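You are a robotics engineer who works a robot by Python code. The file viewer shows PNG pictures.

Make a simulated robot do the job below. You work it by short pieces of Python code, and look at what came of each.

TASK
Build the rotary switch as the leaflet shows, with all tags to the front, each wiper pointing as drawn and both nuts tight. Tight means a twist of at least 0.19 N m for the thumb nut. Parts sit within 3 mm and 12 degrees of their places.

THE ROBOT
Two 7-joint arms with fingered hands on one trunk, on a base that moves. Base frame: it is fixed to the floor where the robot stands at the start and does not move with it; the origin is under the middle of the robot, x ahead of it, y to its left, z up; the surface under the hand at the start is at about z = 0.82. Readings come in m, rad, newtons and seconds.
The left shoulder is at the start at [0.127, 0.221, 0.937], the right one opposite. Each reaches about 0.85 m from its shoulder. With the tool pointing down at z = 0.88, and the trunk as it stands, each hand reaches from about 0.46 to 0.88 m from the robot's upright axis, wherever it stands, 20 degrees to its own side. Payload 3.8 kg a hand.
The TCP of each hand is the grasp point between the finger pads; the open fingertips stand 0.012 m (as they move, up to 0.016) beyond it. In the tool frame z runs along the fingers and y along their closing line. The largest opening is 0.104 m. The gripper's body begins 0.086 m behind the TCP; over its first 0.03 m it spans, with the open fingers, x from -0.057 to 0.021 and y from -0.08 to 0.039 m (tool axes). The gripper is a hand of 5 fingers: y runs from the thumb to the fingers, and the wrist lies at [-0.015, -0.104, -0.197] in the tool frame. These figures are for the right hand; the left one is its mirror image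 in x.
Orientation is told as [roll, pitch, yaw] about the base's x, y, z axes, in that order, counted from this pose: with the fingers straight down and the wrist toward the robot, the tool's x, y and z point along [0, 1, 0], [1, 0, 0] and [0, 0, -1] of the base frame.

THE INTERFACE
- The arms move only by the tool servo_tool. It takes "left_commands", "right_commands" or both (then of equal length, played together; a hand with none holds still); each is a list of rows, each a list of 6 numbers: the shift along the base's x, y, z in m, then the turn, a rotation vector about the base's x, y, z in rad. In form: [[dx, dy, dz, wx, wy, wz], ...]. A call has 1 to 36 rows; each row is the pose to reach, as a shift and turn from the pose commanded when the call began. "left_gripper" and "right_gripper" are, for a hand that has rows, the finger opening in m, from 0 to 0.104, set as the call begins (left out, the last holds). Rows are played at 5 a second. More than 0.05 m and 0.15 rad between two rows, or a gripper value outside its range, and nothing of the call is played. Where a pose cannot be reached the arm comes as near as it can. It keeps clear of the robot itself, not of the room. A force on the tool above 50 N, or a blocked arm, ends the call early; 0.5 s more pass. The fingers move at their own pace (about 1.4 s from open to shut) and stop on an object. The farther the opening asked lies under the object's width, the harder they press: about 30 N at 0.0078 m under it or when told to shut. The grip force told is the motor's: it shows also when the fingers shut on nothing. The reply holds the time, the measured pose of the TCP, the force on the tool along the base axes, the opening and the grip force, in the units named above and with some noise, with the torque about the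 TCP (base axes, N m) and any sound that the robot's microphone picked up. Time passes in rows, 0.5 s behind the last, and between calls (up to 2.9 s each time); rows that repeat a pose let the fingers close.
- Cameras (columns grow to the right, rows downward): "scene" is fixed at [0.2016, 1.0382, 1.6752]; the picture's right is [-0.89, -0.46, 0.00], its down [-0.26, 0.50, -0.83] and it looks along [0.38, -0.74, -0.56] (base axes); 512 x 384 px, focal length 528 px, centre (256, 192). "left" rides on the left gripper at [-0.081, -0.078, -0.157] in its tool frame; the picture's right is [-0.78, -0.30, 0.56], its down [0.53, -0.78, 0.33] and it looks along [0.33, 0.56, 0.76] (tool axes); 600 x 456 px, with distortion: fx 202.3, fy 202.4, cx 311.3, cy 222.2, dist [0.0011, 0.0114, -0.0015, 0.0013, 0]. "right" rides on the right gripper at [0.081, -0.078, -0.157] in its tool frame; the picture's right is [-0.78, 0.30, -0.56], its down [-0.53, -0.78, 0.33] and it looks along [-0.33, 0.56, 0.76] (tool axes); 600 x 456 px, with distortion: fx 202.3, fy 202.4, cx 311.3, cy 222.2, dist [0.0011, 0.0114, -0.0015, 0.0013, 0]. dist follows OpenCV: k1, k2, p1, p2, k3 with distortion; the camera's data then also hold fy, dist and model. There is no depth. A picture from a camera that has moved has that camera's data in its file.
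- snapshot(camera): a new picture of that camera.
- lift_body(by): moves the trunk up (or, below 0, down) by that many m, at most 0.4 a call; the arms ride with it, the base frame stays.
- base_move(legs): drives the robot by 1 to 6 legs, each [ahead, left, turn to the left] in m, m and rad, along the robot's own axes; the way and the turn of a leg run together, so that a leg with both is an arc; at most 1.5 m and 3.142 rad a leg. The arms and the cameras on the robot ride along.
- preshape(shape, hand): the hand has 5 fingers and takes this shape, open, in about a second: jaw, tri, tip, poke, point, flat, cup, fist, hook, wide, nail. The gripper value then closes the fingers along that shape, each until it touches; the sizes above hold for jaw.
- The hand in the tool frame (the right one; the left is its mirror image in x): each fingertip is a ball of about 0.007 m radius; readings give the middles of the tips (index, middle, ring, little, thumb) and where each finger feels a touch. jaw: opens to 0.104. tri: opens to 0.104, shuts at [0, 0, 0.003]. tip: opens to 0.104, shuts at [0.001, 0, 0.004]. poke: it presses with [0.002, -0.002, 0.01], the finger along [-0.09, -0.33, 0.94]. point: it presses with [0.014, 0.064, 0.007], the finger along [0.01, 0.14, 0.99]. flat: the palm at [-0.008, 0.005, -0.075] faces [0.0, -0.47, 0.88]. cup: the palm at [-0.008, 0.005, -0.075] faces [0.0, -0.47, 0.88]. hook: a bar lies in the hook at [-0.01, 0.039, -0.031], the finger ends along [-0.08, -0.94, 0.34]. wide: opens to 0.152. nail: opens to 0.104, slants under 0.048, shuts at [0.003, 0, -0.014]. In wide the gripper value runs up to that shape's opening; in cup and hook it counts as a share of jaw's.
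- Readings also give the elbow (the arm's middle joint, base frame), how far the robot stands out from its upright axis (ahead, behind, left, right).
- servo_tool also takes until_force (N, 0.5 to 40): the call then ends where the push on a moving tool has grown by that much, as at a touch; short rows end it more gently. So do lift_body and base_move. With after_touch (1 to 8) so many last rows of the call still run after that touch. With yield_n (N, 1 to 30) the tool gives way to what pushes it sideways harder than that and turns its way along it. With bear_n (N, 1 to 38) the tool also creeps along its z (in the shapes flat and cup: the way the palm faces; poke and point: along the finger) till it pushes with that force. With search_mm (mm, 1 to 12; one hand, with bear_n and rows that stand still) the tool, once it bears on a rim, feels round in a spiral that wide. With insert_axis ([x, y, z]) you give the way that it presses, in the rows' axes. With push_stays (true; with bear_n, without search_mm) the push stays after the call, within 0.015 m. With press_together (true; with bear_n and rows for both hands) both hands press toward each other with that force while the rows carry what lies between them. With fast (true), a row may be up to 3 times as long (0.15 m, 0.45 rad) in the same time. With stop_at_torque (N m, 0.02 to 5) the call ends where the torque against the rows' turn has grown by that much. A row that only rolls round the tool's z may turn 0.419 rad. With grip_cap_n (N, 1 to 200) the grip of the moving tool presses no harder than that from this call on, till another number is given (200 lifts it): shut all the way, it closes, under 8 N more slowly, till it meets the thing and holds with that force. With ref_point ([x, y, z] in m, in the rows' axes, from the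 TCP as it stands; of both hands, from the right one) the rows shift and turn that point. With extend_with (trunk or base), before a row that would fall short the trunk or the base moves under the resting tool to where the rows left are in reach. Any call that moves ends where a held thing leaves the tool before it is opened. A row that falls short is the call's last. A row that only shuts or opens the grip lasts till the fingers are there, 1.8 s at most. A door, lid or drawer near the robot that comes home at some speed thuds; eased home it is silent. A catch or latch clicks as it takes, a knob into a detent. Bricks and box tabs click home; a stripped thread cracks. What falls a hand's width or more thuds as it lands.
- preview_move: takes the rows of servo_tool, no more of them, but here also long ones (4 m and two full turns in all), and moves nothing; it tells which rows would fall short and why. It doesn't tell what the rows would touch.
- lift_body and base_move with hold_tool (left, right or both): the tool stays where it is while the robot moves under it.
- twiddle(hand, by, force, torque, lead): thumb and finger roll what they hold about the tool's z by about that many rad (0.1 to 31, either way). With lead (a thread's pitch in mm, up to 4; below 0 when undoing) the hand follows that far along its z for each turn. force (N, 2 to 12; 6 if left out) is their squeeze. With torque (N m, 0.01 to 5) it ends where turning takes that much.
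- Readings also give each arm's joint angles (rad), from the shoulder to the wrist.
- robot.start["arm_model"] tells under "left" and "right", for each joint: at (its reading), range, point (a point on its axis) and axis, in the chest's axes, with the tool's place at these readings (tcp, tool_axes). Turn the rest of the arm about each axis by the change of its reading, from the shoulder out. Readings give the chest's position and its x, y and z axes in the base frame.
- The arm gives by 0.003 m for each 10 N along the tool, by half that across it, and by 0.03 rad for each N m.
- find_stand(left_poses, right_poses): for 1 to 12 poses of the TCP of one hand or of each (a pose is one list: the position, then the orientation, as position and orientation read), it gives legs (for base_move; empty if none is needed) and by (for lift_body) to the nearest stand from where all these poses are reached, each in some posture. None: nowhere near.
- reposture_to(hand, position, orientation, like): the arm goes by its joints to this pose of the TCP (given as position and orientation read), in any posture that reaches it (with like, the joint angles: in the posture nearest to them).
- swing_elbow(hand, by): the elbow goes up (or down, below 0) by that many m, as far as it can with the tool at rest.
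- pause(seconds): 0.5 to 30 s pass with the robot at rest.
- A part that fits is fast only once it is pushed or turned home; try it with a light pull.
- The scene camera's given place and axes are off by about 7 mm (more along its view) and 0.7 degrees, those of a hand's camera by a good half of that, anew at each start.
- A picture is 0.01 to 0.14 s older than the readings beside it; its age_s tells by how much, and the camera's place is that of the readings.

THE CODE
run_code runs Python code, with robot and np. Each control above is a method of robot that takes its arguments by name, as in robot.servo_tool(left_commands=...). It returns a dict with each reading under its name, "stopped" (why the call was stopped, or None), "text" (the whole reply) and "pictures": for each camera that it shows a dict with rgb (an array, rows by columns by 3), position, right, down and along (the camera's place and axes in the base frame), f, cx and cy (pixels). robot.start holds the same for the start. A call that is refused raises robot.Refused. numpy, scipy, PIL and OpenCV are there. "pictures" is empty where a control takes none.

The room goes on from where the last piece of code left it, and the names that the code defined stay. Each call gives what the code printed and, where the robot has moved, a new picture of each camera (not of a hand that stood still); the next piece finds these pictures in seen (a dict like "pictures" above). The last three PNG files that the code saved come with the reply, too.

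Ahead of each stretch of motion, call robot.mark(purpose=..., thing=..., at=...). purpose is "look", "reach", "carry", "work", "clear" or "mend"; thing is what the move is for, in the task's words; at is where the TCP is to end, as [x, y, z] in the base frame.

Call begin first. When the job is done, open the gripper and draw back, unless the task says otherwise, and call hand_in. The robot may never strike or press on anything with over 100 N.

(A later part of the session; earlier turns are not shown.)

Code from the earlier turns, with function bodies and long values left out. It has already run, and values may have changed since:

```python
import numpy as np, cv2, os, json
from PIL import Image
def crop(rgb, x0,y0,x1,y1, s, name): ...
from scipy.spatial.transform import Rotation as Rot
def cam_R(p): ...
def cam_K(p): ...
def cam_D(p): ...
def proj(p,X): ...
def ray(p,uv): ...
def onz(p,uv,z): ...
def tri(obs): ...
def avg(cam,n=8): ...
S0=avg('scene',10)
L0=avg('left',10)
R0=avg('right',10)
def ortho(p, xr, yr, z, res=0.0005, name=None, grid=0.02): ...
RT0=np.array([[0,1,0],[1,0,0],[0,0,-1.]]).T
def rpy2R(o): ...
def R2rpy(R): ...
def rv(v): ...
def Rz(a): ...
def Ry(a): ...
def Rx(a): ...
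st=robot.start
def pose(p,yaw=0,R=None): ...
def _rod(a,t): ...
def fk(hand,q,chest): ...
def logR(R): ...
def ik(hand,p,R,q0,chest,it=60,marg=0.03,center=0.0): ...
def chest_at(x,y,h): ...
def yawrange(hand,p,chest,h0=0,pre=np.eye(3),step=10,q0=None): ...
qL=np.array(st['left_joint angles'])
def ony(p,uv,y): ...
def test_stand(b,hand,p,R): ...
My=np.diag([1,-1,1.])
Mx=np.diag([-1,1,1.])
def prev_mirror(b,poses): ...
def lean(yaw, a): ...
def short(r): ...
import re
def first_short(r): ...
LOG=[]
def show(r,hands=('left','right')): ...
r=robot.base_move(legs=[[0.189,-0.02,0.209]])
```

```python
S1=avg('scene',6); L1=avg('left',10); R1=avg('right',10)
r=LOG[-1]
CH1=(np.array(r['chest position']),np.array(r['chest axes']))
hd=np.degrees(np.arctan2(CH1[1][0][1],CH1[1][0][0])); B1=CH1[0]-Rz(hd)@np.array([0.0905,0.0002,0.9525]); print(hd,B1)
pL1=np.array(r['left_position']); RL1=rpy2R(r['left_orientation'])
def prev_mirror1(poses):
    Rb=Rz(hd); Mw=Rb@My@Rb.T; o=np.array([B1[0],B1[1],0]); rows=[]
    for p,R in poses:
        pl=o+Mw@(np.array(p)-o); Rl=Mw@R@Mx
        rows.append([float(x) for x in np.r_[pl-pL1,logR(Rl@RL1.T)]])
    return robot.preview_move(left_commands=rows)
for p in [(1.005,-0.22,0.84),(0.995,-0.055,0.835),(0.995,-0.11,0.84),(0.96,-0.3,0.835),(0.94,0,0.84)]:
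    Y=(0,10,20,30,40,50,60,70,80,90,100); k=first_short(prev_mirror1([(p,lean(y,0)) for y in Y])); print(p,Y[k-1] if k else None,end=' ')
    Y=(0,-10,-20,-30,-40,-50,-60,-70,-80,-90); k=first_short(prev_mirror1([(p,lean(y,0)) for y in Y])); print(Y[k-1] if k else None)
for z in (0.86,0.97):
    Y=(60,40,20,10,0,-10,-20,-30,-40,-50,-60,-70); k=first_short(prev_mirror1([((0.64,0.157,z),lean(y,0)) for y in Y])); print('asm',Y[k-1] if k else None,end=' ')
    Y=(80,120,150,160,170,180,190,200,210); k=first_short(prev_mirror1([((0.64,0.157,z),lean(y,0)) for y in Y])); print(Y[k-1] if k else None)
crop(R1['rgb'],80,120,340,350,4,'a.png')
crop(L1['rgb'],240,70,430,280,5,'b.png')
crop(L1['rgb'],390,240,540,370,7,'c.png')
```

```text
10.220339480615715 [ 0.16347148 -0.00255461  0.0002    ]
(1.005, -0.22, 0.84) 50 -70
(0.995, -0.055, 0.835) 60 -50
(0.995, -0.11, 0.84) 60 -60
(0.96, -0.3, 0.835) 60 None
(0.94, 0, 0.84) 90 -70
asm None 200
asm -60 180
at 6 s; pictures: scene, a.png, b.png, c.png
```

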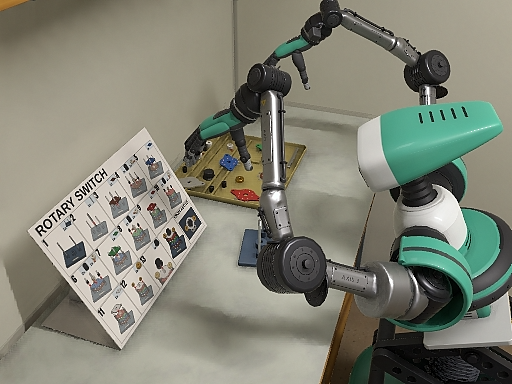

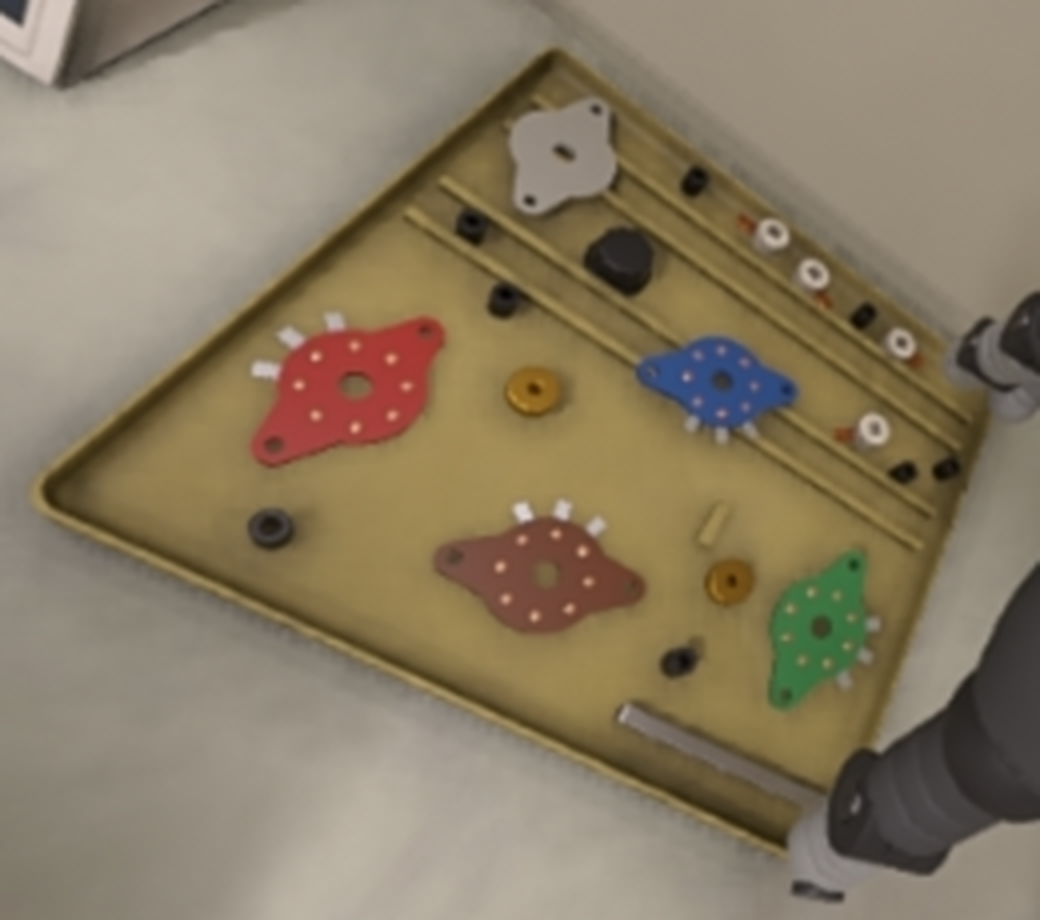

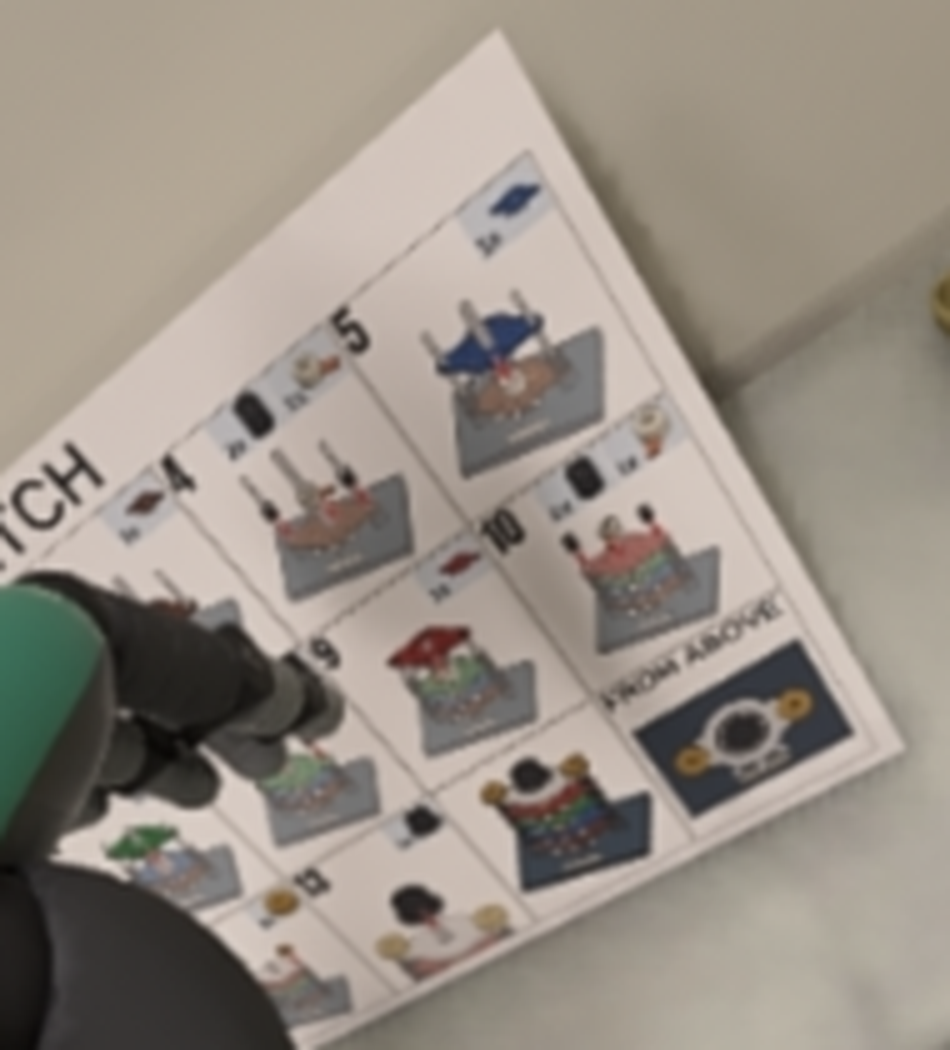

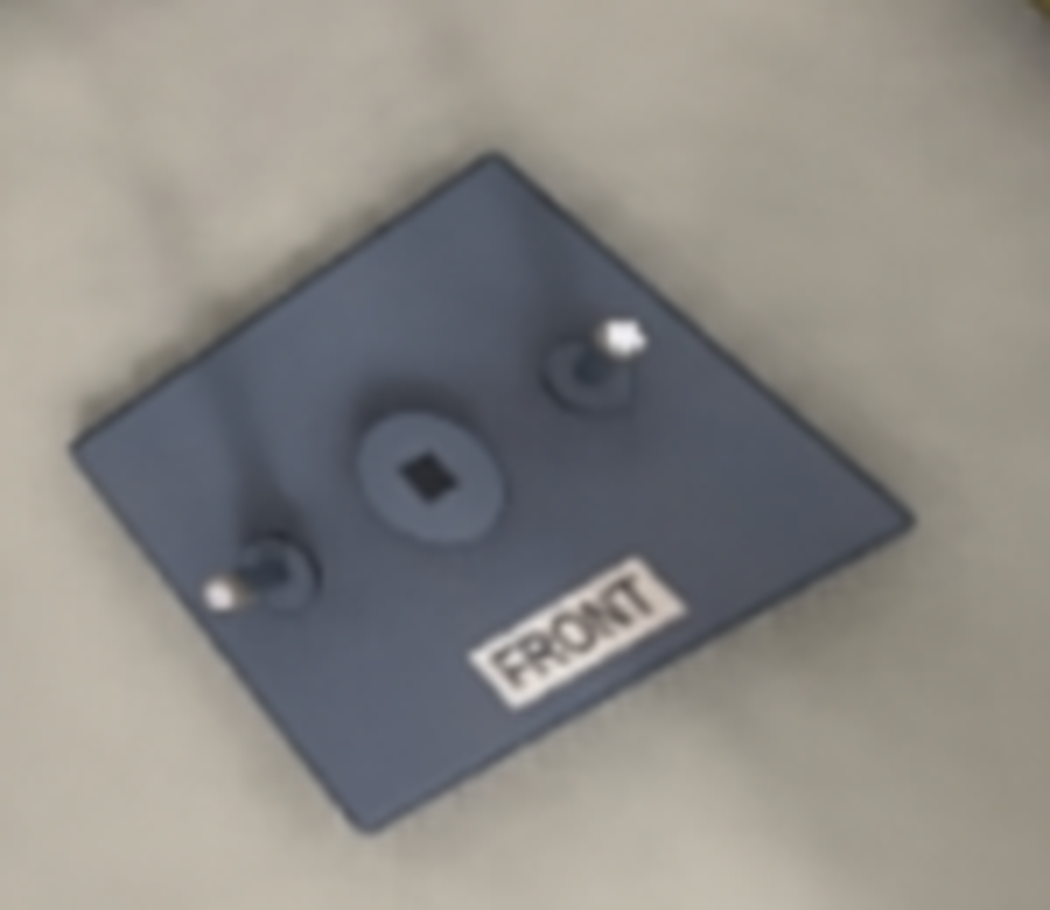

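```python
TR,e=tri([(S0,(144.9,126.8)),(L0,(259,100.5)),(L1,(240+499/5-.5,70+28/5-.5))]); print(TR,e)
BR,e=tri([(L0,(345,198.5)),(L1,(240+906/5-.5,70+747/5-.5)),(R1,(80+55/4-.5,120+86/4-.5)),(R0,(92,56))]); print(BR,e)
TL,e=tri([(S0,(27,230.5)),(L0,(151,226))]); print(TL,e)
TL=TL-[0.004,0,0.004]
lu=(TR-TL); lu[2]=0; lu/=np.linalg.norm(lu); lv=BR-TR; lv-=lu*(lv@lu); print(np.linalg.norm(TR-TL),np.linalg.norm(lv)); lv/=np.linalg.norm(lv); ln=np.cross(lv,lu); print(lu,lv,ln)
O=TR-0.42*lu
def leaf(p,name=None,res=0.0004,ur=(0,0.42),vr=(0,0.297)):
    U,V=np.meshgrid(np.arange(ur[0],ur[1],res),np.arange(vr[0],vr[1],res))
    W=O+U[...,None]*lu+V[...,None]*lv; uv=proj(p,W).astype(np.float32)
    im=cv2.remap(p['rgb'],uv[...,0],uv[...,1],cv2.INTER_CUBIC)
    if name: Image.fromarray(im).save(name)
    return im
leaf(S0,'a.png'); leaf(L1,'b.png')
CAM0={'left':(np.array([-0.081,-0.078,-0.157]),None),'right':(np.array([0.081,-0.078,-0.157]),None)}
for h in CAM0:
    acc=[];pos=[]
    for rr in (st,LOG[-1]):
        if not rr['pictures']: continue
        Rt=rpy2R(rr[h+'_orientation']); p=rr['pictures'][h]
        print(h,Rt.T@(p['position']-rr[h+'_position']),(cam_R(p)@Rt).round(4).tolist())
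```

```text
[0.95482278 0.15170477 1.08498189] [array([1.1, 3.3]), array([-1.3, -2.2]), array([-0.7, -3.1])]
[0.79675886 0.13442334 0.82978645] [array([ 0.4, -0.1]), array([-0.1,  0.3]), array([-0.4, -0.8]), array([0.6, 0.3])]
[0.89676651 0.57059477 1.0890914 ] [array([1.1, 2.2]), array([-1.3, -1.3])]
0.42346171116498443 0.30061725650001875
[ 0.14654517 -0.98920398  0.        ] [-0.52283955 -0.07745582 -0.84890482] [-0.83974003 -0.1244029   0.52854574]
left [-0.0793883  -0.07722096 -0.15544153] [[-0.7762, -0.2958, 0.5568], [0.5344, -0.7772, 0.3322], [0.3345, 0.5554, 0.7614]]
right [ 0.08318737 -0.07732531 -0.15850602] [[-0.7771, 0.2974, -0.5547], [-0.5355, -0.7755, 0.3344], [-0.3308, 0.5569, 0.7619]]
at 6 s; pictures: a.png, b.png
```

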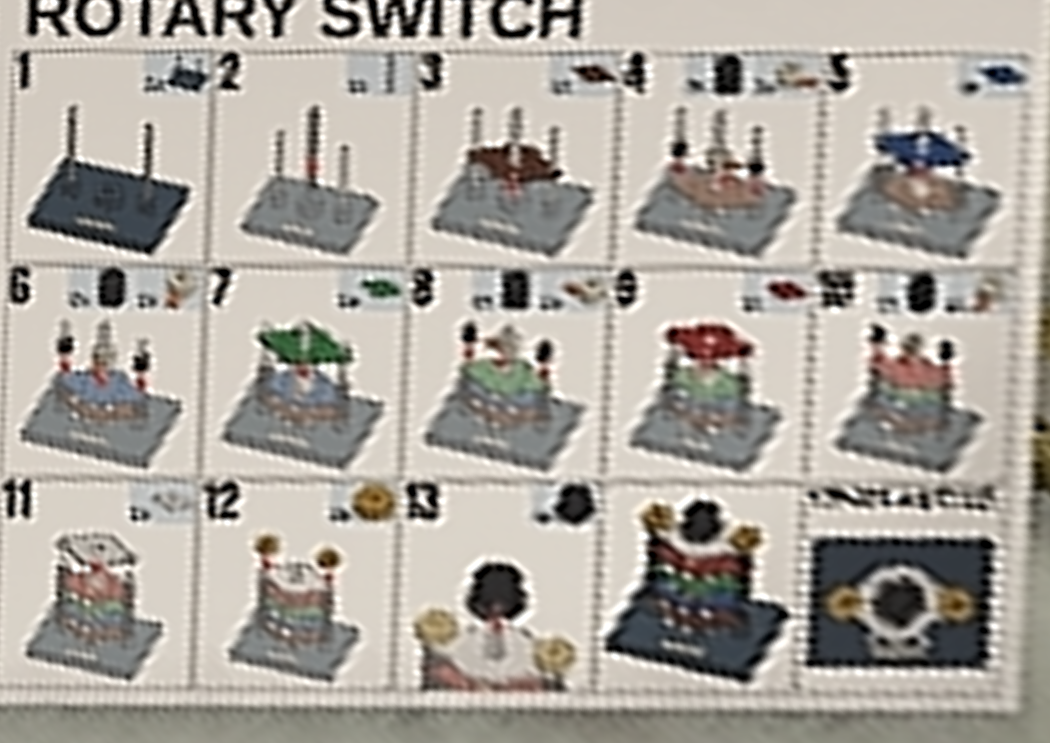

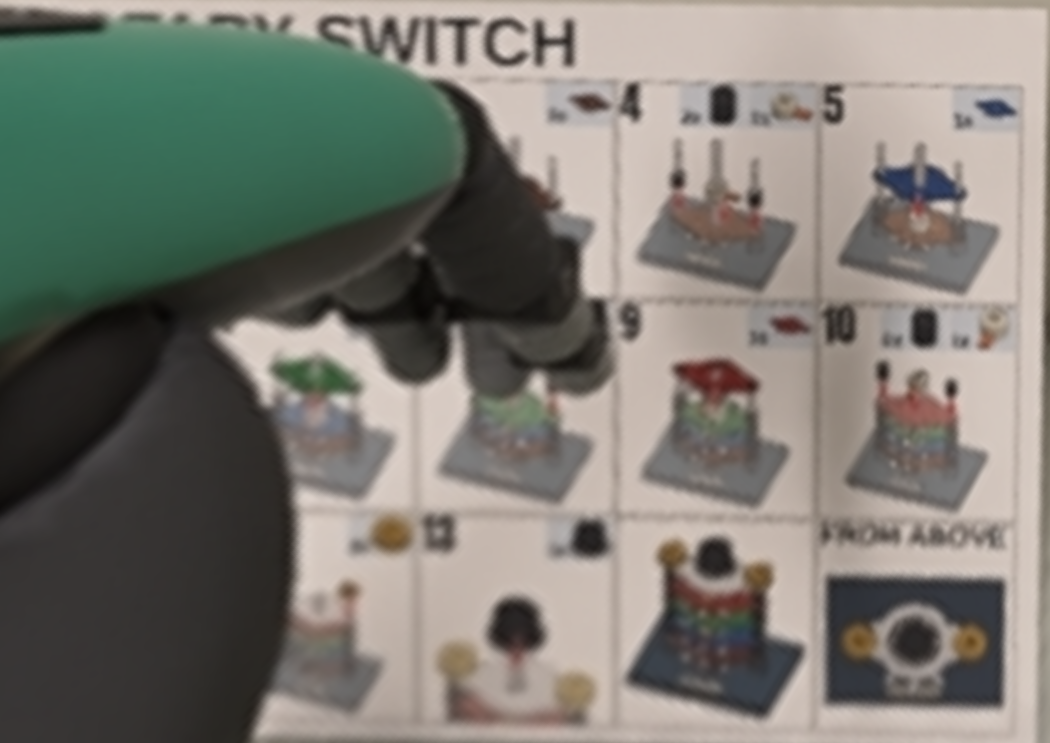

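```python
def orth(M):
    u,s,vt=np.linalg.svd(np.array(M,float)); return u@vt
CAMN={'left':(np.array([-0.081,-0.078,-0.157]),orth([[-0.7765,-0.2965,0.556],[0.5345,-0.7768,0.333],[0.333,0.5556,0.7618]])),
      'right':(np.array([0.081,-0.078,-0.157]),orth([[-0.7765,0.2965,-0.556],[-0.5345,-0.7768,0.333],[-0.333,0.5556,0.7618]]))}
def vcam(hand,p,R,cal=None):
    t,C=(cal or CAMN)[hand]; W=C@R.T
    return dict(position=np.array(p)+R@t,right=W[0],down=W[1],along=W[2],f=202.3,fy=202.4,cx=311.3,cy=222.2,dist=np.array([0.0011,0.0114,-0.0015,0.0013,0]))
# hand mask in left picture (jaw open), distance transform
poly=np.array([(0,285),(75,272),(115,278),(150,240),(200,200),(245,180),(275,187),(312,205),(305,222),(285,250),(305,290),(335,308),(350,335),(340,345),(305,335),(265,318),(235,302),(185,375),(160,456),(0,456)])
mk=np.ones((456,600),np.uint8); cv2.fillPoly(mk,[poly],0); mk[[0,-1],:]=0; mk[:,[0,-1]]=0
DT=cv2.distanceTransform(mk,cv2.DIST_L2,3)-cv2.distanceTransform(1-mk,cv2.DIST_L2,3)
from scipy.ndimage import map_coordinates
HS_R=np.array([[0.006,0.06,0.003,.012],[-0.028,0.06,0,.012],[-0.043,0.057,-0.019,.012],[0,-0.06,0.002,.012],[0,0.06,-0.04,.018],[-0.04,0.055,-0.05,.018],[0,-0.05,-0.05,.02],[-0.017,0.01,-0.09,.045],[-0.017,-0.04,-0.12,.045],[-0.015,-0.08,-0.165,.05],[-0.015,-0.104,-0.197,.05],[-0.015,-0.137,-0.24,.055],[0.081,-0.078,-0.157,.03]])
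HS={'right':HS_R,'left':HS_R*[-1,1,1,1]}
def spheres(hand,p,R): return p+HS[hand][:,:3]@R.T,HS[hand][:,3]
def d_leaf(X):
    d=X-O; u=np.clip(d@lu,0,0.42); v=np.clip(d@lv,0,0.3)
    return np.linalg.norm(d-u[:,None]*lu-v[:,None]*lv,axis=1)
ASM=np.array([0.637,0.154])
def view_terms(c,X,dirs=None):
    Xc=(X-c['position'])@cam_R(c).T; z=np.maximum(Xc[:,2],1e-3)
    uv=np.c_[202.3*Xc[:,0]/z+311.3,202.4*Xc[:,1]/z+222.2]
    cl=np.clip(uv,[0,0],[599,455]); vis=map_coordinates(DT,[cl[:,1],cl[:,0]],order=1)-np.linalg.norm(uv-cl,axis=1)
    return uv,vis
cells=[(3,0),(0,1),(2,1),(4,1),(2,2),(4,2),(1,1),(3,1)]
CP=np.array([O+(0.01+0.08*(i+.5))*lu+(0.035+0.085*(j+.45))*lv for i,j in cells])
def cost_look(x,ret=False):
    p=x[:3]; R=rv(x[3:])@RL1; c=vcam('left',p,R)
    uv,vis=view_terms(c,CP); u1,_=view_terms(c,CP+1e-3*lu); u2,_=view_terms(c,CP+1e-3*lv)
    sv=np.array([np.linalg.svd(np.c_[a,b])[1] for a,b in zip(u1-uv,u2-uv)]); res=np.sqrt(sv[:,1]*np.sqrt(sv[:,0]*sv[:,1]))
    X,rr=spheres('left',p,R); cl=min((d_leaf(X)-rr).min(),(X[:,2]-rr-0.82).min(),(np.linalg.norm(np.c_[X[:,:2]-ASM,np.maximum(X[:,2]-0.94,0)],axis=1)-rr-0.05).min())
    q,e,pts=ik('left',p,R,qL,CH1,it=12)
    J=np.mean(1/res[:6]**2)+1e-3*np.sum(np.minimum(vis-40,0)**2)+3e3*min(cl-0.045,0)**2+300*e**2*10+0.12*np.linalg.norm(x[3:])**2
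    return (res.round(2),uv.round(),cl,e,q.round(2),pts[3].round(2)) if ret else J
from scipy.optimize import minimize
best=[]
for x0 in ([0.72,0.45,0.95,0,0,0.3],[0.72,0.42,0.92,0.3,0,0],[0.7,0.5,1.0,0,-0.4,0.6]):
    o=minimize(cost_look,np.array(x0,float),method='Powell',options=dict(maxfev=900,xtol=1e-3)); best.append(o)
    print(round(o.fun,3),o.x.round(3),cost_look(o.x,True))
```

```text
3.952 [ 0.567 -0.003  0.872 -0.197 -0.049 -0.059] (array([0.64, 0.46, 0.53, 0.6 , 0.47, 0.54, 0.49, 0.56]), array([[ 75.,  93.],
       [ 32., 211.],
       [ 90., 167.],
       [156., 117.],
       [130., 206.],
       [193., 163.],
       [ 60., 190.],
       [122., 143.]]), np.float64(0.03560044887159386), np.float64(3.7440819426525556e-07), array([ 2.12,  0.32, -1.21,  2.29,  1.21, -1.83,  1.87]), array([0.52, 0.35, 0.98]))
1.383 [ 0.803  0.353  1.029  0.889 -0.745 -0.549] (array([0.66, 0.74, 0.95, 1.  , 1.46, 1.65, 0.83, 1.  ]), array([[337., 173.],
       [377., 390.],
       [396., 250.],
       [418.,  84.],
       [510., 277.],
       [558.,  41.],
       [386., 323.],
       [406., 171.]]), np.float64(0.04418850928312215), np.float64(1.7892752182044075e-07), array([ 2.02,  1.16, -1.18,  2.05,  0.59, -0.87,  0.17]), array([0.34, 0.52, 0.95]))
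1.523 [ 0.686  0.356  0.906 -0.336 -0.481  0.551] (array([1.1 , 0.57, 0.83, 1.21, 0.76, 1.07, 0.69, 0.99]), array([[473.,  52.],
       [269., 146.],
       [377., 145.],
       [560., 143.],
       [369., 214.],
       [533., 233.],
       [317., 146.],
       [455., 144.]]), np.float64(0.056413940216979985), np.float64(9.569358517696871e-05), array([ 1.77,  1.42, -0.97,  2.37,  0.9 , -1.36,  1.68]), array([0.27, 0.53, 0.94]))
at 6 s; pictures: none, as the robot has not moved
```

```python
rng=np.random.default_rng(0)
def search_look(idx,w=None,N=200000,rotw=0.08,clr=0.04,top=6):
    tC,C=CAMN['left']
    cu=rng.uniform(0.03,0.42,N); cv_=rng.uniform(0.0,0.25,N); ch=rng.uniform(0.08,0.22,N)
    cp=O+cu[:,None]*lu+cv_[:,None]*lv+ch[:,None]*ln
    rvs=rng.normal(0,0.7,(N,3)); R=Rot.from_rotvec(rvs).as_matrix()@RL1
    p=cp-R@tC; W=np.einsum('ij,nkj->nik',C,R)
    def uvs(X):
        Xc=np.einsum('nij,nmj->nmi',W,X[None]-cp[:,None]); z=np.maximum(Xc[...,2],1e-3)
        return np.stack([202.3*Xc[...,0]/z+311.3,202.4*Xc[...,1]/z+222.2],-1)
    X=CP[idx]; uv=uvs(X); a=uvs(X+1e-3*lu)-uv; b=uvs(X+1e-3*lv)-uv
    det=np.abs(a[...,0]*b[...,1]-a[...,1]*b[...,0]); fr=(a**2).sum(-1)+(b**2).sum(-1)
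    smin=np.sqrt(np.maximum(fr/2-np.sqrt(np.maximum(fr**2/4-det**2,0)),1e-9)); res=np.sqrt(smin*np.sqrt(det))
    cl=np.clip(uv,[0,0],[599,455]).astype(int); vis=DT[cl[...,1],cl[...,0]]
    ok=(vis>22*np.sqrt(det)).all(1)
    S=p[:,None]+np.einsum('nij,mj->nmi',R,HS['left'][:,:3]); rr=HS['left'][:,3]
    c1=(d_leaf(S.reshape(-1,3)).reshape(N,-1)-rr).min(1); c2=(S[...,2]-rr-0.82).min(1)
    c3=(np.sqrt(((S[...,:2]-ASM)**2).sum(-1)+np.maximum(S[...,2]-0.94,0)**2)-rr-0.05).min(1)
    ok&=(np.minimum(np.minimum(c1,c2),c3)>clr)
    J=np.mean(1/res**2,1)+rotw*(rvs**2).sum(1); J[~ok]=1e9; out=[]
    for i in np.argsort(J)[:200]:
        if J[i]>1e8: break
        q,e,pts=ik('left',p[i],R[i],qL,CH1,it=40)
        if e<1e-3 and pts[3,2]>0.92:
            print(round(J[i],2),p[i].round(3),np.degrees(R2rpy(R[i])).round(),'cam',cp[i].round(2),res[i].round(1),'cl',c1[i].round(3),q.round(1),pts[3].round(2)); out.append((p[i],R[i]))
            if len(out)>=top: break
    return out
print('all'); oa=search_look([0,1,2,3,4,5])
print('A'); ob=search_look([1,2,4,6])
print('B'); oc=search_look([0,2,3,4,5])
```

```text
all
1.48 [0.801 0.38  1.021] [ 60. -25. -51.] cam [0.62 0.33 1.  ] [0.6 0.9 0.9 0.8 1.4 1.2] cl 0.041 [ 1.9  1.2 -1.1  2.   1.  -0.7 -0.2] [0.32 0.52 0.94]
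1.8 [0.724 0.301 0.948] [-26.  10.  75.] cam [0.71 0.26 1.14] [1.7 0.6 0.9 1.2 0.6 0.8] cl 0.06 [ 2.1  0.9 -1.1  1.9  1.2 -2.   2.2] [0.42 0.47 0.98]
1.82 [0.722 0.322 0.951] [-13.  -3.  54.] cam [0.71 0.23 1.12] [1.5 0.5 0.8 1.5 0.6 1. ] cl 0.052 [ 2.1  0.9 -1.1  1.9  1.1 -1.9  1.6] [0.41 0.48 0.97]
2.13 [0.806 0.39  1.023] [ 52. -32. -66.] cam [0.61 0.4  1.01] [0.5 1.2 0.9 0.6 1.2 0.7] cl 0.043 [ 1.7  1.2 -0.8  1.7  1.9 -0.6 -1.1] [0.32 0.52 0.92]
2.14 [0.713 0.308 0.975] [-21.  29.  53.] cam [0.74 0.31 1.17] [1.5 0.7 0.9 0.8 0.5 0.5] cl 0.062 [ 2.1  0.9 -1.   1.6  1.5 -1.9  1.6] [0.41 0.48 0.98]
2.22 [0.711 0.367 0.982] [-21.  24.  33.] cam [0.72 0.35 1.17] [1.3 0.7 0.8 0.8 0.5 0.5] cl 0.053 [ 2.1  0.9 -0.9  1.4  1.5 -1.9  1.1] [0.4  0.49 0.97]
A
0.8 [0.688 0.447 0.921] [-1.  9. 51.] cam [0.72 0.36 1.09] [0.9 1.9 1.  1.3] cl 0.042 [ 2.2  1.1 -1.2  1.7  1.2 -1.9  1.2] [0.36 0.51 0.97]
0.84 [0.66  0.393 0.93 ] [-12.  46. -16.] cam [0.71 0.33 1.1 ] [1.  1.7 0.9 1.3] cl 0.043 [ 2.5  0.7 -1.9  1.1  2.  -2.   0.1] [0.42 0.45 1.05]
0.84 [0.682 0.457 0.941] [ 2. 20. 50.] cam [0.74 0.39 1.11] [1.  1.8 0.9 1.4] cl 0.052 [ 2.4  1.  -1.4  1.4  1.4 -2.   1. ] [0.37 0.49 1.  ]
0.86 [0.643 0.457 0.923] [-15.  28.  39.] cam [0.67 0.44 1.11] [1.2 1.4 0.8 1.3] cl 0.069 [ 2.1  1.2 -1.   1.6  1.6 -1.9  1. ] [0.32 0.52 0.96]
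0.86 [0.665 0.378 0.928] [ 5. 17. 75.] cam [0.75 0.32 1.09] [0.9 2.1 1.  1.4] cl 0.086 [ 2.7  0.9 -1.8  1.6  1.6 -2.   1.7] [0.37 0.48 1.05]
0.88 [0.7   0.482 0.956] [ 10. -10.  39.] cam [0.69 0.34 1.08] [0.7 1.9 1.4 1.2] cl 0.05 [ 2.2  1.1 -1.2  1.8  0.9 -1.8  0.9] [0.35 0.51 0.97]
B
1.31 [0.731 0.322 0.952] [-22.  -3.  62.] cam [0.71 0.24 1.12] [1.5 0.8 1.4 0.6 1. ] cl 0.051 [ 2.1  0.9 -1.1  1.9  1.  -1.9  1.8] [0.41 0.48 0.97]
1.33 [0.76  0.325 0.964] [-27. -15.  70.] cam [0.72 0.21 1.12] [1.4 0.8 1.6 0.6 1.2] cl 0.046 [ 2.1  0.8 -1.2  1.9  0.7 -1.9  1.9] [0.43 0.47 0.97]
1.43 [0.748 0.317 0.971] [ -3. -18.  46.] cam [0.71 0.18 1.1 ] [1.2 0.7 1.6 0.6 1.2] cl 0.048 [ 2.2  0.8 -1.3  1.9  0.8 -1.9  1.4] [0.43 0.46 0.99]
1.44 [0.749 0.328 0.986] [  3. -14.  39.] cam [0.72 0.19 1.12] [1.2 0.7 1.5 0.6 1.2] cl 0.047 [ 2.3  0.8 -1.2  1.8  0.9 -1.9  1.2] [0.43 0.46 1.  ]
1.54 [0.754 0.318 0.985] [ 13. -14.  38.] cam [0.74 0.16 1.1 ] [1.2 0.6 1.7 0.5 1.3] cl 0.042 [ 2.3  0.7 -1.4  1.7  0.9 -2.   1.1] [0.45 0.43 1.02]
1.55 [0.735 0.352 0.997] [-2.  3. 42.] cam [0.73 0.25 1.16] [1.4 0.7 1.3 0.5 0.9] cl 0.053 [ 2.3  0.8 -1.2  1.6  1.2 -2.   1.1] [0.43 0.46 1.01]
at 6 s; pictures: none, as the robot has not moved
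```

```python
r=LOG[-1]
for h,c in (('left',L1),('right',R1)):
    Rt=rpy2R(r[h+'_orientation']); print(h,(Rt.T@(c['position']-r[h+'_position'])).round(4),(cam_R(c)@Rt).round(4).tolist())
    print('  fk',fk(h,r[h+'_joint angles'],CH1)[0].round(4),r[h+'_position'])
def tool_from_cam(hand,c):
    t,C=CAMN[hand]; R=cam_R(c).T@C; return c['position']-R@t,R
CMD={'left':tool_from_cam('left',L1),'right':tool_from_cam('right',R1)}
for h in CMD: print(h,CMD[h][0].round(4),np.degrees(R2rpy(CMD[h][1])).round(2))
from scipy.interpolate import PchipInterpolator
def path(p0,R0,wps,v=0.2,w=0.65,nmin=2,ease=True):
    """smooth rows (absolute poses) through waypoints [(p,R),...]"""
    Ps=[np.array(p0,float)]+[np.array(p,float) for p,_ in wps]; Rs=[R0]+[R for _,R in wps]
    d=[max(np.linalg.norm(Ps[i+1]-Ps[i])/v,np.linalg.norm(logR(Rs[i+1]@Rs[i].T))/w,1e-3) for i in range(len(wps))]
    T=np.r_[0,np.cumsum(d)]; f=PchipInterpolator(T,np.array(Ps)) if len(wps)>1 else (lambda t:Ps[0]+(Ps[1]-Ps[0])*t/T[-1])
    def at(t):
        i=min(np.searchsorted(T,t,side='right')-1,len(d)-1); a=(t-T[i])/d[i]
        return np.array(f(t)),rv(a*logR(Rs[i+1]@Rs[i].T))@Rs[i]
    n=max(nmin,int(np.ceil(T[-1]/0.2))+(2 if ease else 0))
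    while True:
        wt=np.ones(n)
        if ease and n>=4: wt[0]=0.35; wt[1]=0.75; wt[-1]=0.3; wt[-2]=0.7 if n>4 else 0.75
        ts=np.cumsum(wt)/wt.sum()*T[-1]; out=[at(min(t,T[-1])) for t in ts]; prev=(Ps[0],Rs[0]); ok=True
        for o in out:
            if np.linalg.norm(o[0]-prev[0])>0.048 or np.linalg.norm(logR(o[1]@prev[1].T))>0.145: ok=False
            prev=o
        if ok: return out
        n+=1
def torows(hand,poses):
    p0,R0=CMD[hand]; return [[float(x) for x in np.r_[p-p0,logR(R@R0.T)]] for p,R in poses]
def preview(hand,wps,**k):
    ps=path(*CMD[hand],wps,**k)
    if len(ps)>36: ps=ps[::-1][::int(np.ceil(len(ps)/36))][::-1]
    r=robot.preview_move(**{hand+'_commands':torows(hand,ps)}); print(len(ps),'rows:',r['text'].split('\n'+hand+' finger')[0][:400]); return r
LAST={}
def play(hand,poses,grip=None,quiet=False,**kw):
    a={hand+'_commands':torows(hand,poses)}
    if grip is not None: a[hand+'_gripper']=float(grip)
    r=robot.servo_tool(**a,**kw); LOG.append({k:v for k,v in r.items() if k!='pictures'}); LAST['r']=r
    if 'commanded pose is now' in r['text'] or r.get('stopped'):
        CMD[hand]=(np.array(r[hand+'_position']),rpy2R(r[hand+'_orientation'])); LAST['resync']=True
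    else: CMD[hand]=poses[-1]
    if not quiet: show(r,(hand,))
    return r
def go(hand,wps,grip=None,v=0.2,w=0.65,hold=0,nmin=2,**kw):
    ps=path(*CMD[hand],wps,v=v,w=w,nmin=nmin); ps=ps+[ps[-1]]*hold
    while len(ps)>36:
        r=play(hand,ps[:36],grip,quiet=True,**kw); ps=ps[36:]; grip=None
        if r.get('stopped'): show(r,(hand,)); return r
    return play(hand,ps,grip,**kw)
def RR(roll,pitch,yaw): return rpy2R(np.radians([roll,pitch,yaw]))
pB=np.array([0.735,0.335,0.965]); RB=RR(-8,-8,48)
c=vcam('left',pB,RB); print(view_terms(c,CP)); X,rr=spheres('left',pB,RB); print((d_leaf(X)-rr).round(3))
preview('left',[(pB,RB)]);
```

```text
left [-0.0806 -0.0789 -0.1557] [[-0.7773, -0.295, 0.5557], [0.5335, -0.7772, 0.3336], [0.3335, 0.5558, 0.7615]]
  fk [0.6887 0.2358 1.1053] [0.69, 0.2356, 1.1058]
right [ 0.0824 -0.0772 -0.1577] [[-0.7754, 0.2985, -0.5564], [-0.5366, -0.776, 0.3315], [-0.3328, 0.5557, 0.7619]]
  fk [ 0.7429 -0.2088  1.1003] [0.7428, -0.2092, 1.1]
left [0.689  0.2358 1.1046] [-0.02  0.07 10.21]
right [ 0.7433 -0.2077  1.1007] [-0.06  0.05 10.32]
(array([[435.65493496,  68.15873499],
       [263.50447402, 184.32129422],
       [353.47591191, 180.31416626],
       [563.61345184, 170.9551071 ],
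       [361.6912844 , 241.55465554],
       [534.63816332, 266.85009936],
       [300.98619779, 182.65194151],
       [432.24397199, 176.80601187]]), array([ 65.09165192,  -1.17419684,  49.83685684,  33.79415894,
        61.98887634,  61.4656105 ,  15.38897705, 126.51378632]))
[0.047 0.065 0.086 0.119 0.073 0.101 0.141 0.117 0.166 0.214 0.25  0.293
 0.184]
8 rows: every row is in reach
at 6 s; pictures: scene
```

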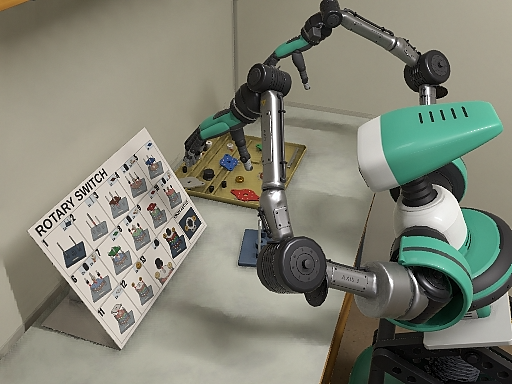

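```python
pB=np.array([0.74,0.345,0.962]); RB=RR(-8,-8,48)
robot.mark(purpose='look',thing='the leaflet',at=list(pB))
r=go('left',[(pB,RB)],grip=0.02,v=0.15,w=0.55,hold=1)
L2=avg('left',10)
print(tool_from_cam('left',L2)[0],np.degrees(R2rpy(tool_from_cam('left',L2)[1])))
leaf(L2,'a.png',res=0.0003)
leaf(L2,'b.png',res=0.00018,ur=(0.16,0.42),vr=(0.025,0.21))
```

```text
stopped: None  t 8.6
left p [0.742, 0.3451, 0.9623] rpy [-8.  -8.1 48. ] F [-0.4, -0.2, -1.1] T [-0.01, 0.0, 0.01] w 0.0202 g 0.0
   left joints allow a turn about the tool's z of : [2.793, -1.745]
   stops so far : 1
[0.74116422 0.34463988 0.96261706] [-7.91803325 -7.88634311 48.04401386]
at 9 s; pictures: scene, left, a.png, b.png
```

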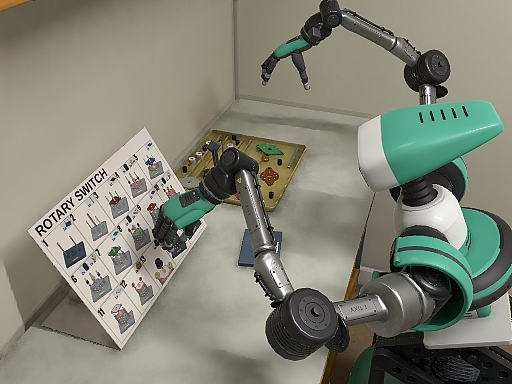

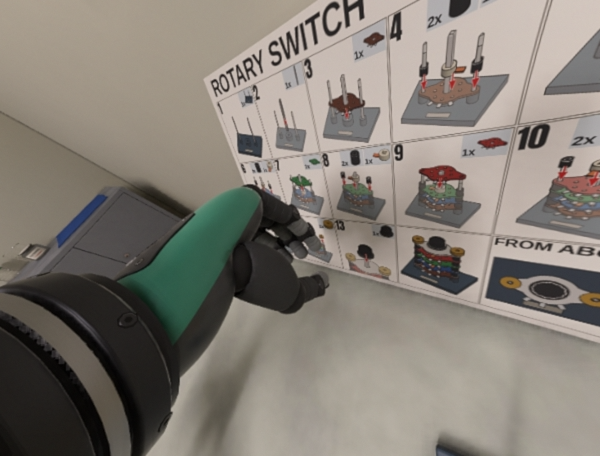

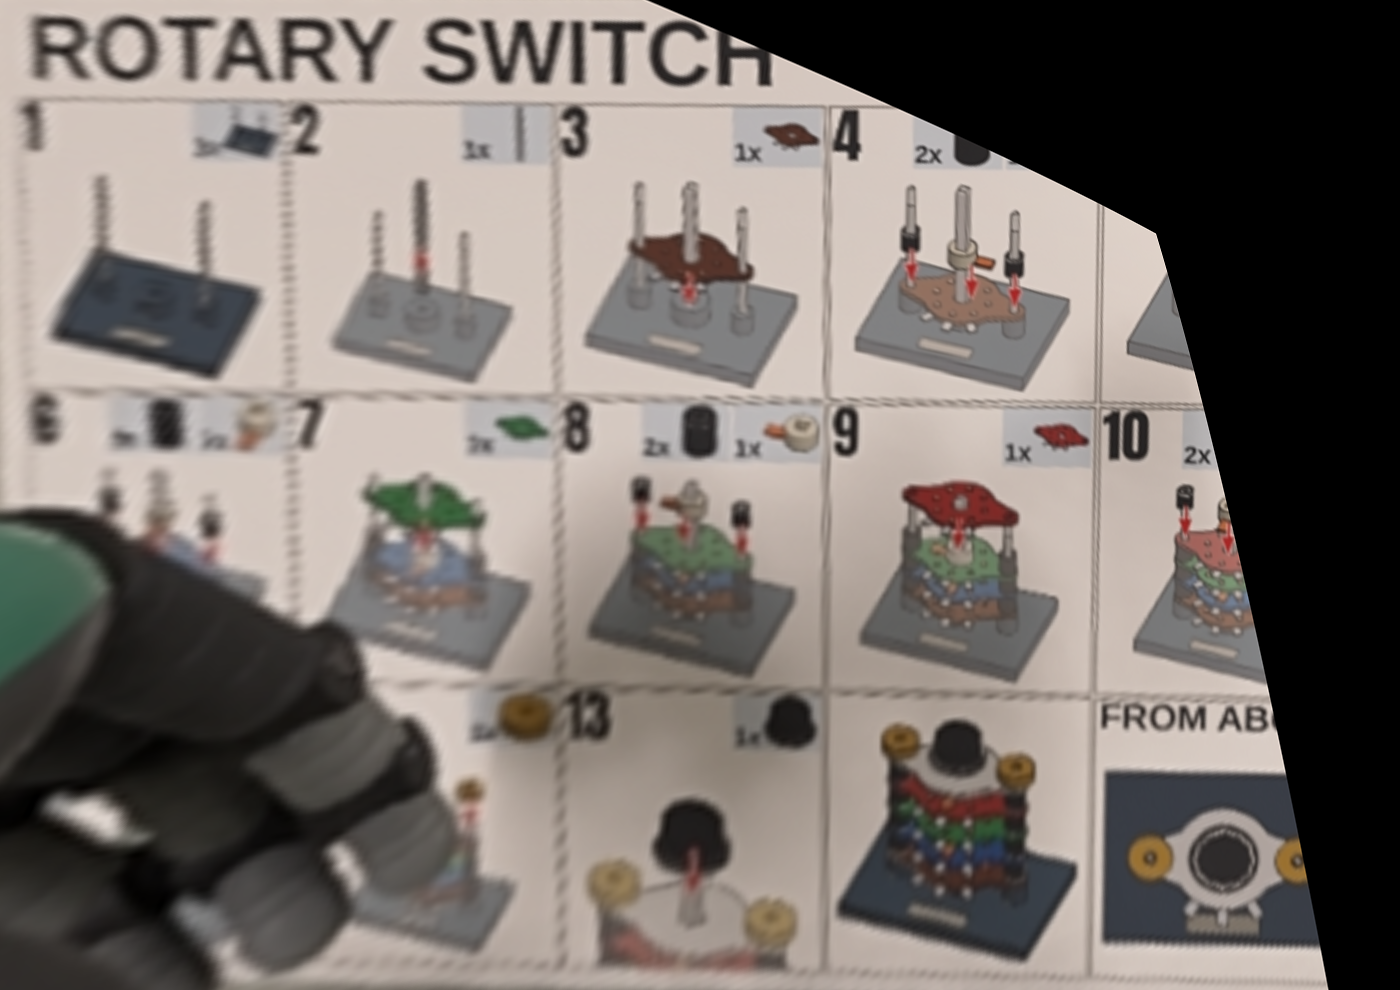

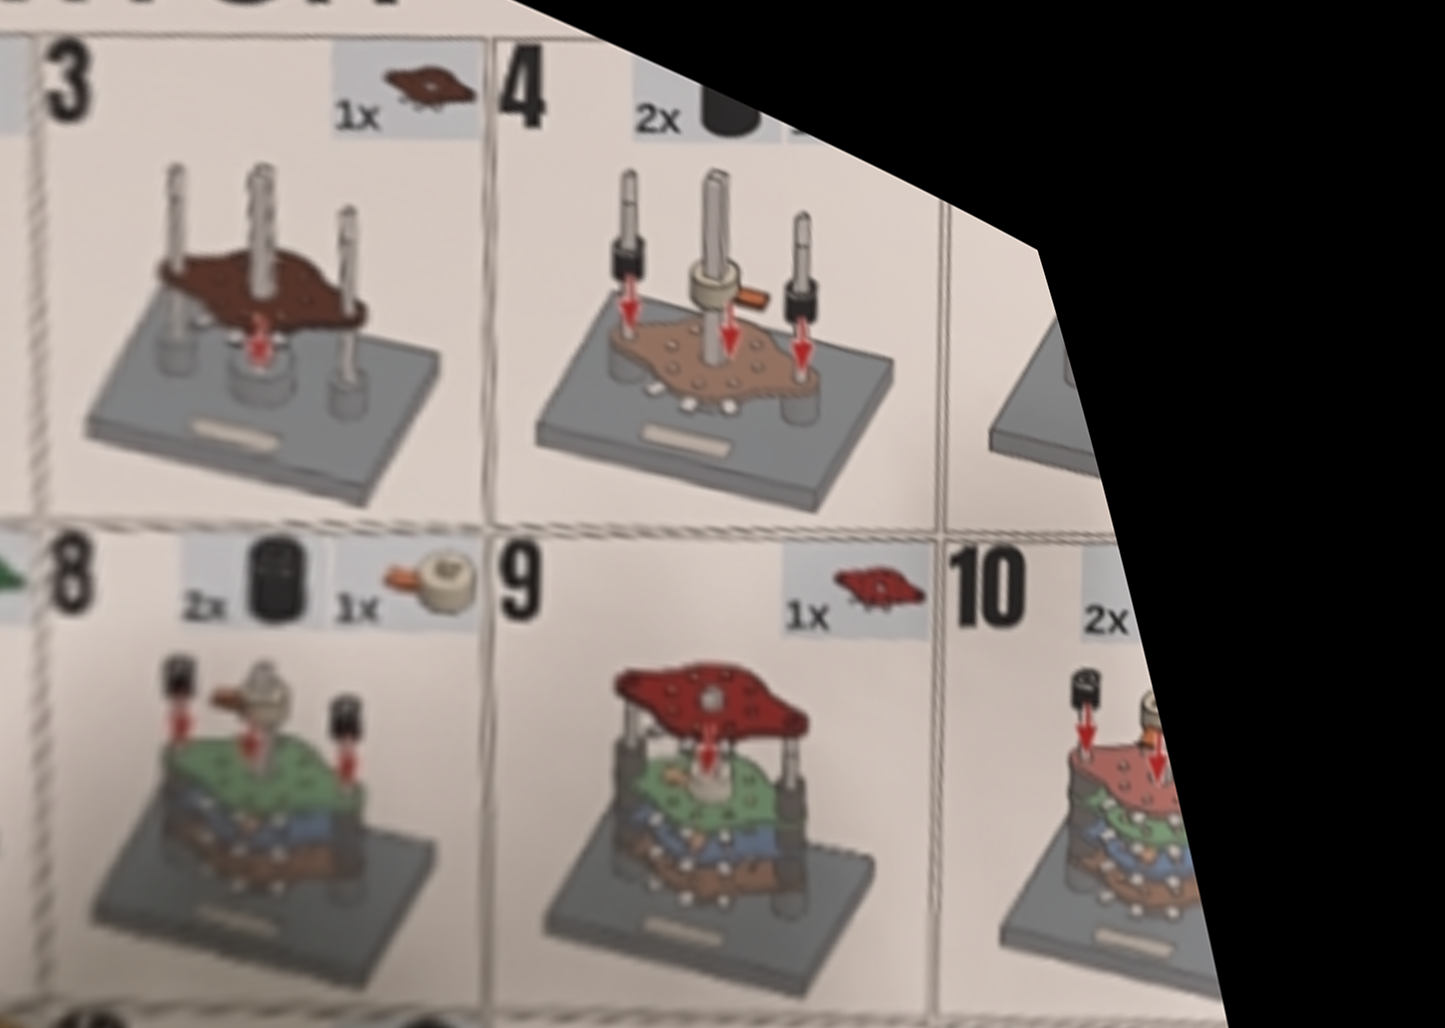

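```python
leaf(L2,'a.png',res=0.00014,ur=(0.0,0.17),vr=(0.11,0.21))
im1=leaf(L2,None,res=0.00016,ur=(0.32,0.42),vr=(0.11,0.295)); im2=leaf(L1,None,res=0.00016,ur=(0.32,0.42),vr=(0.11,0.295))
Image.fromarray(np.hstack([im1,im2])).save('b.png')
im=leaf(L2,None,res=0.00014,ur=(0.16,0.33),vr=(0.2,0.295)); Image.fromarray((255*(im/255.)**0.65).astype(np.uint8)).save('c.png')
```

```text
at 9 s; pictures: a.png, b.png, c.png
```

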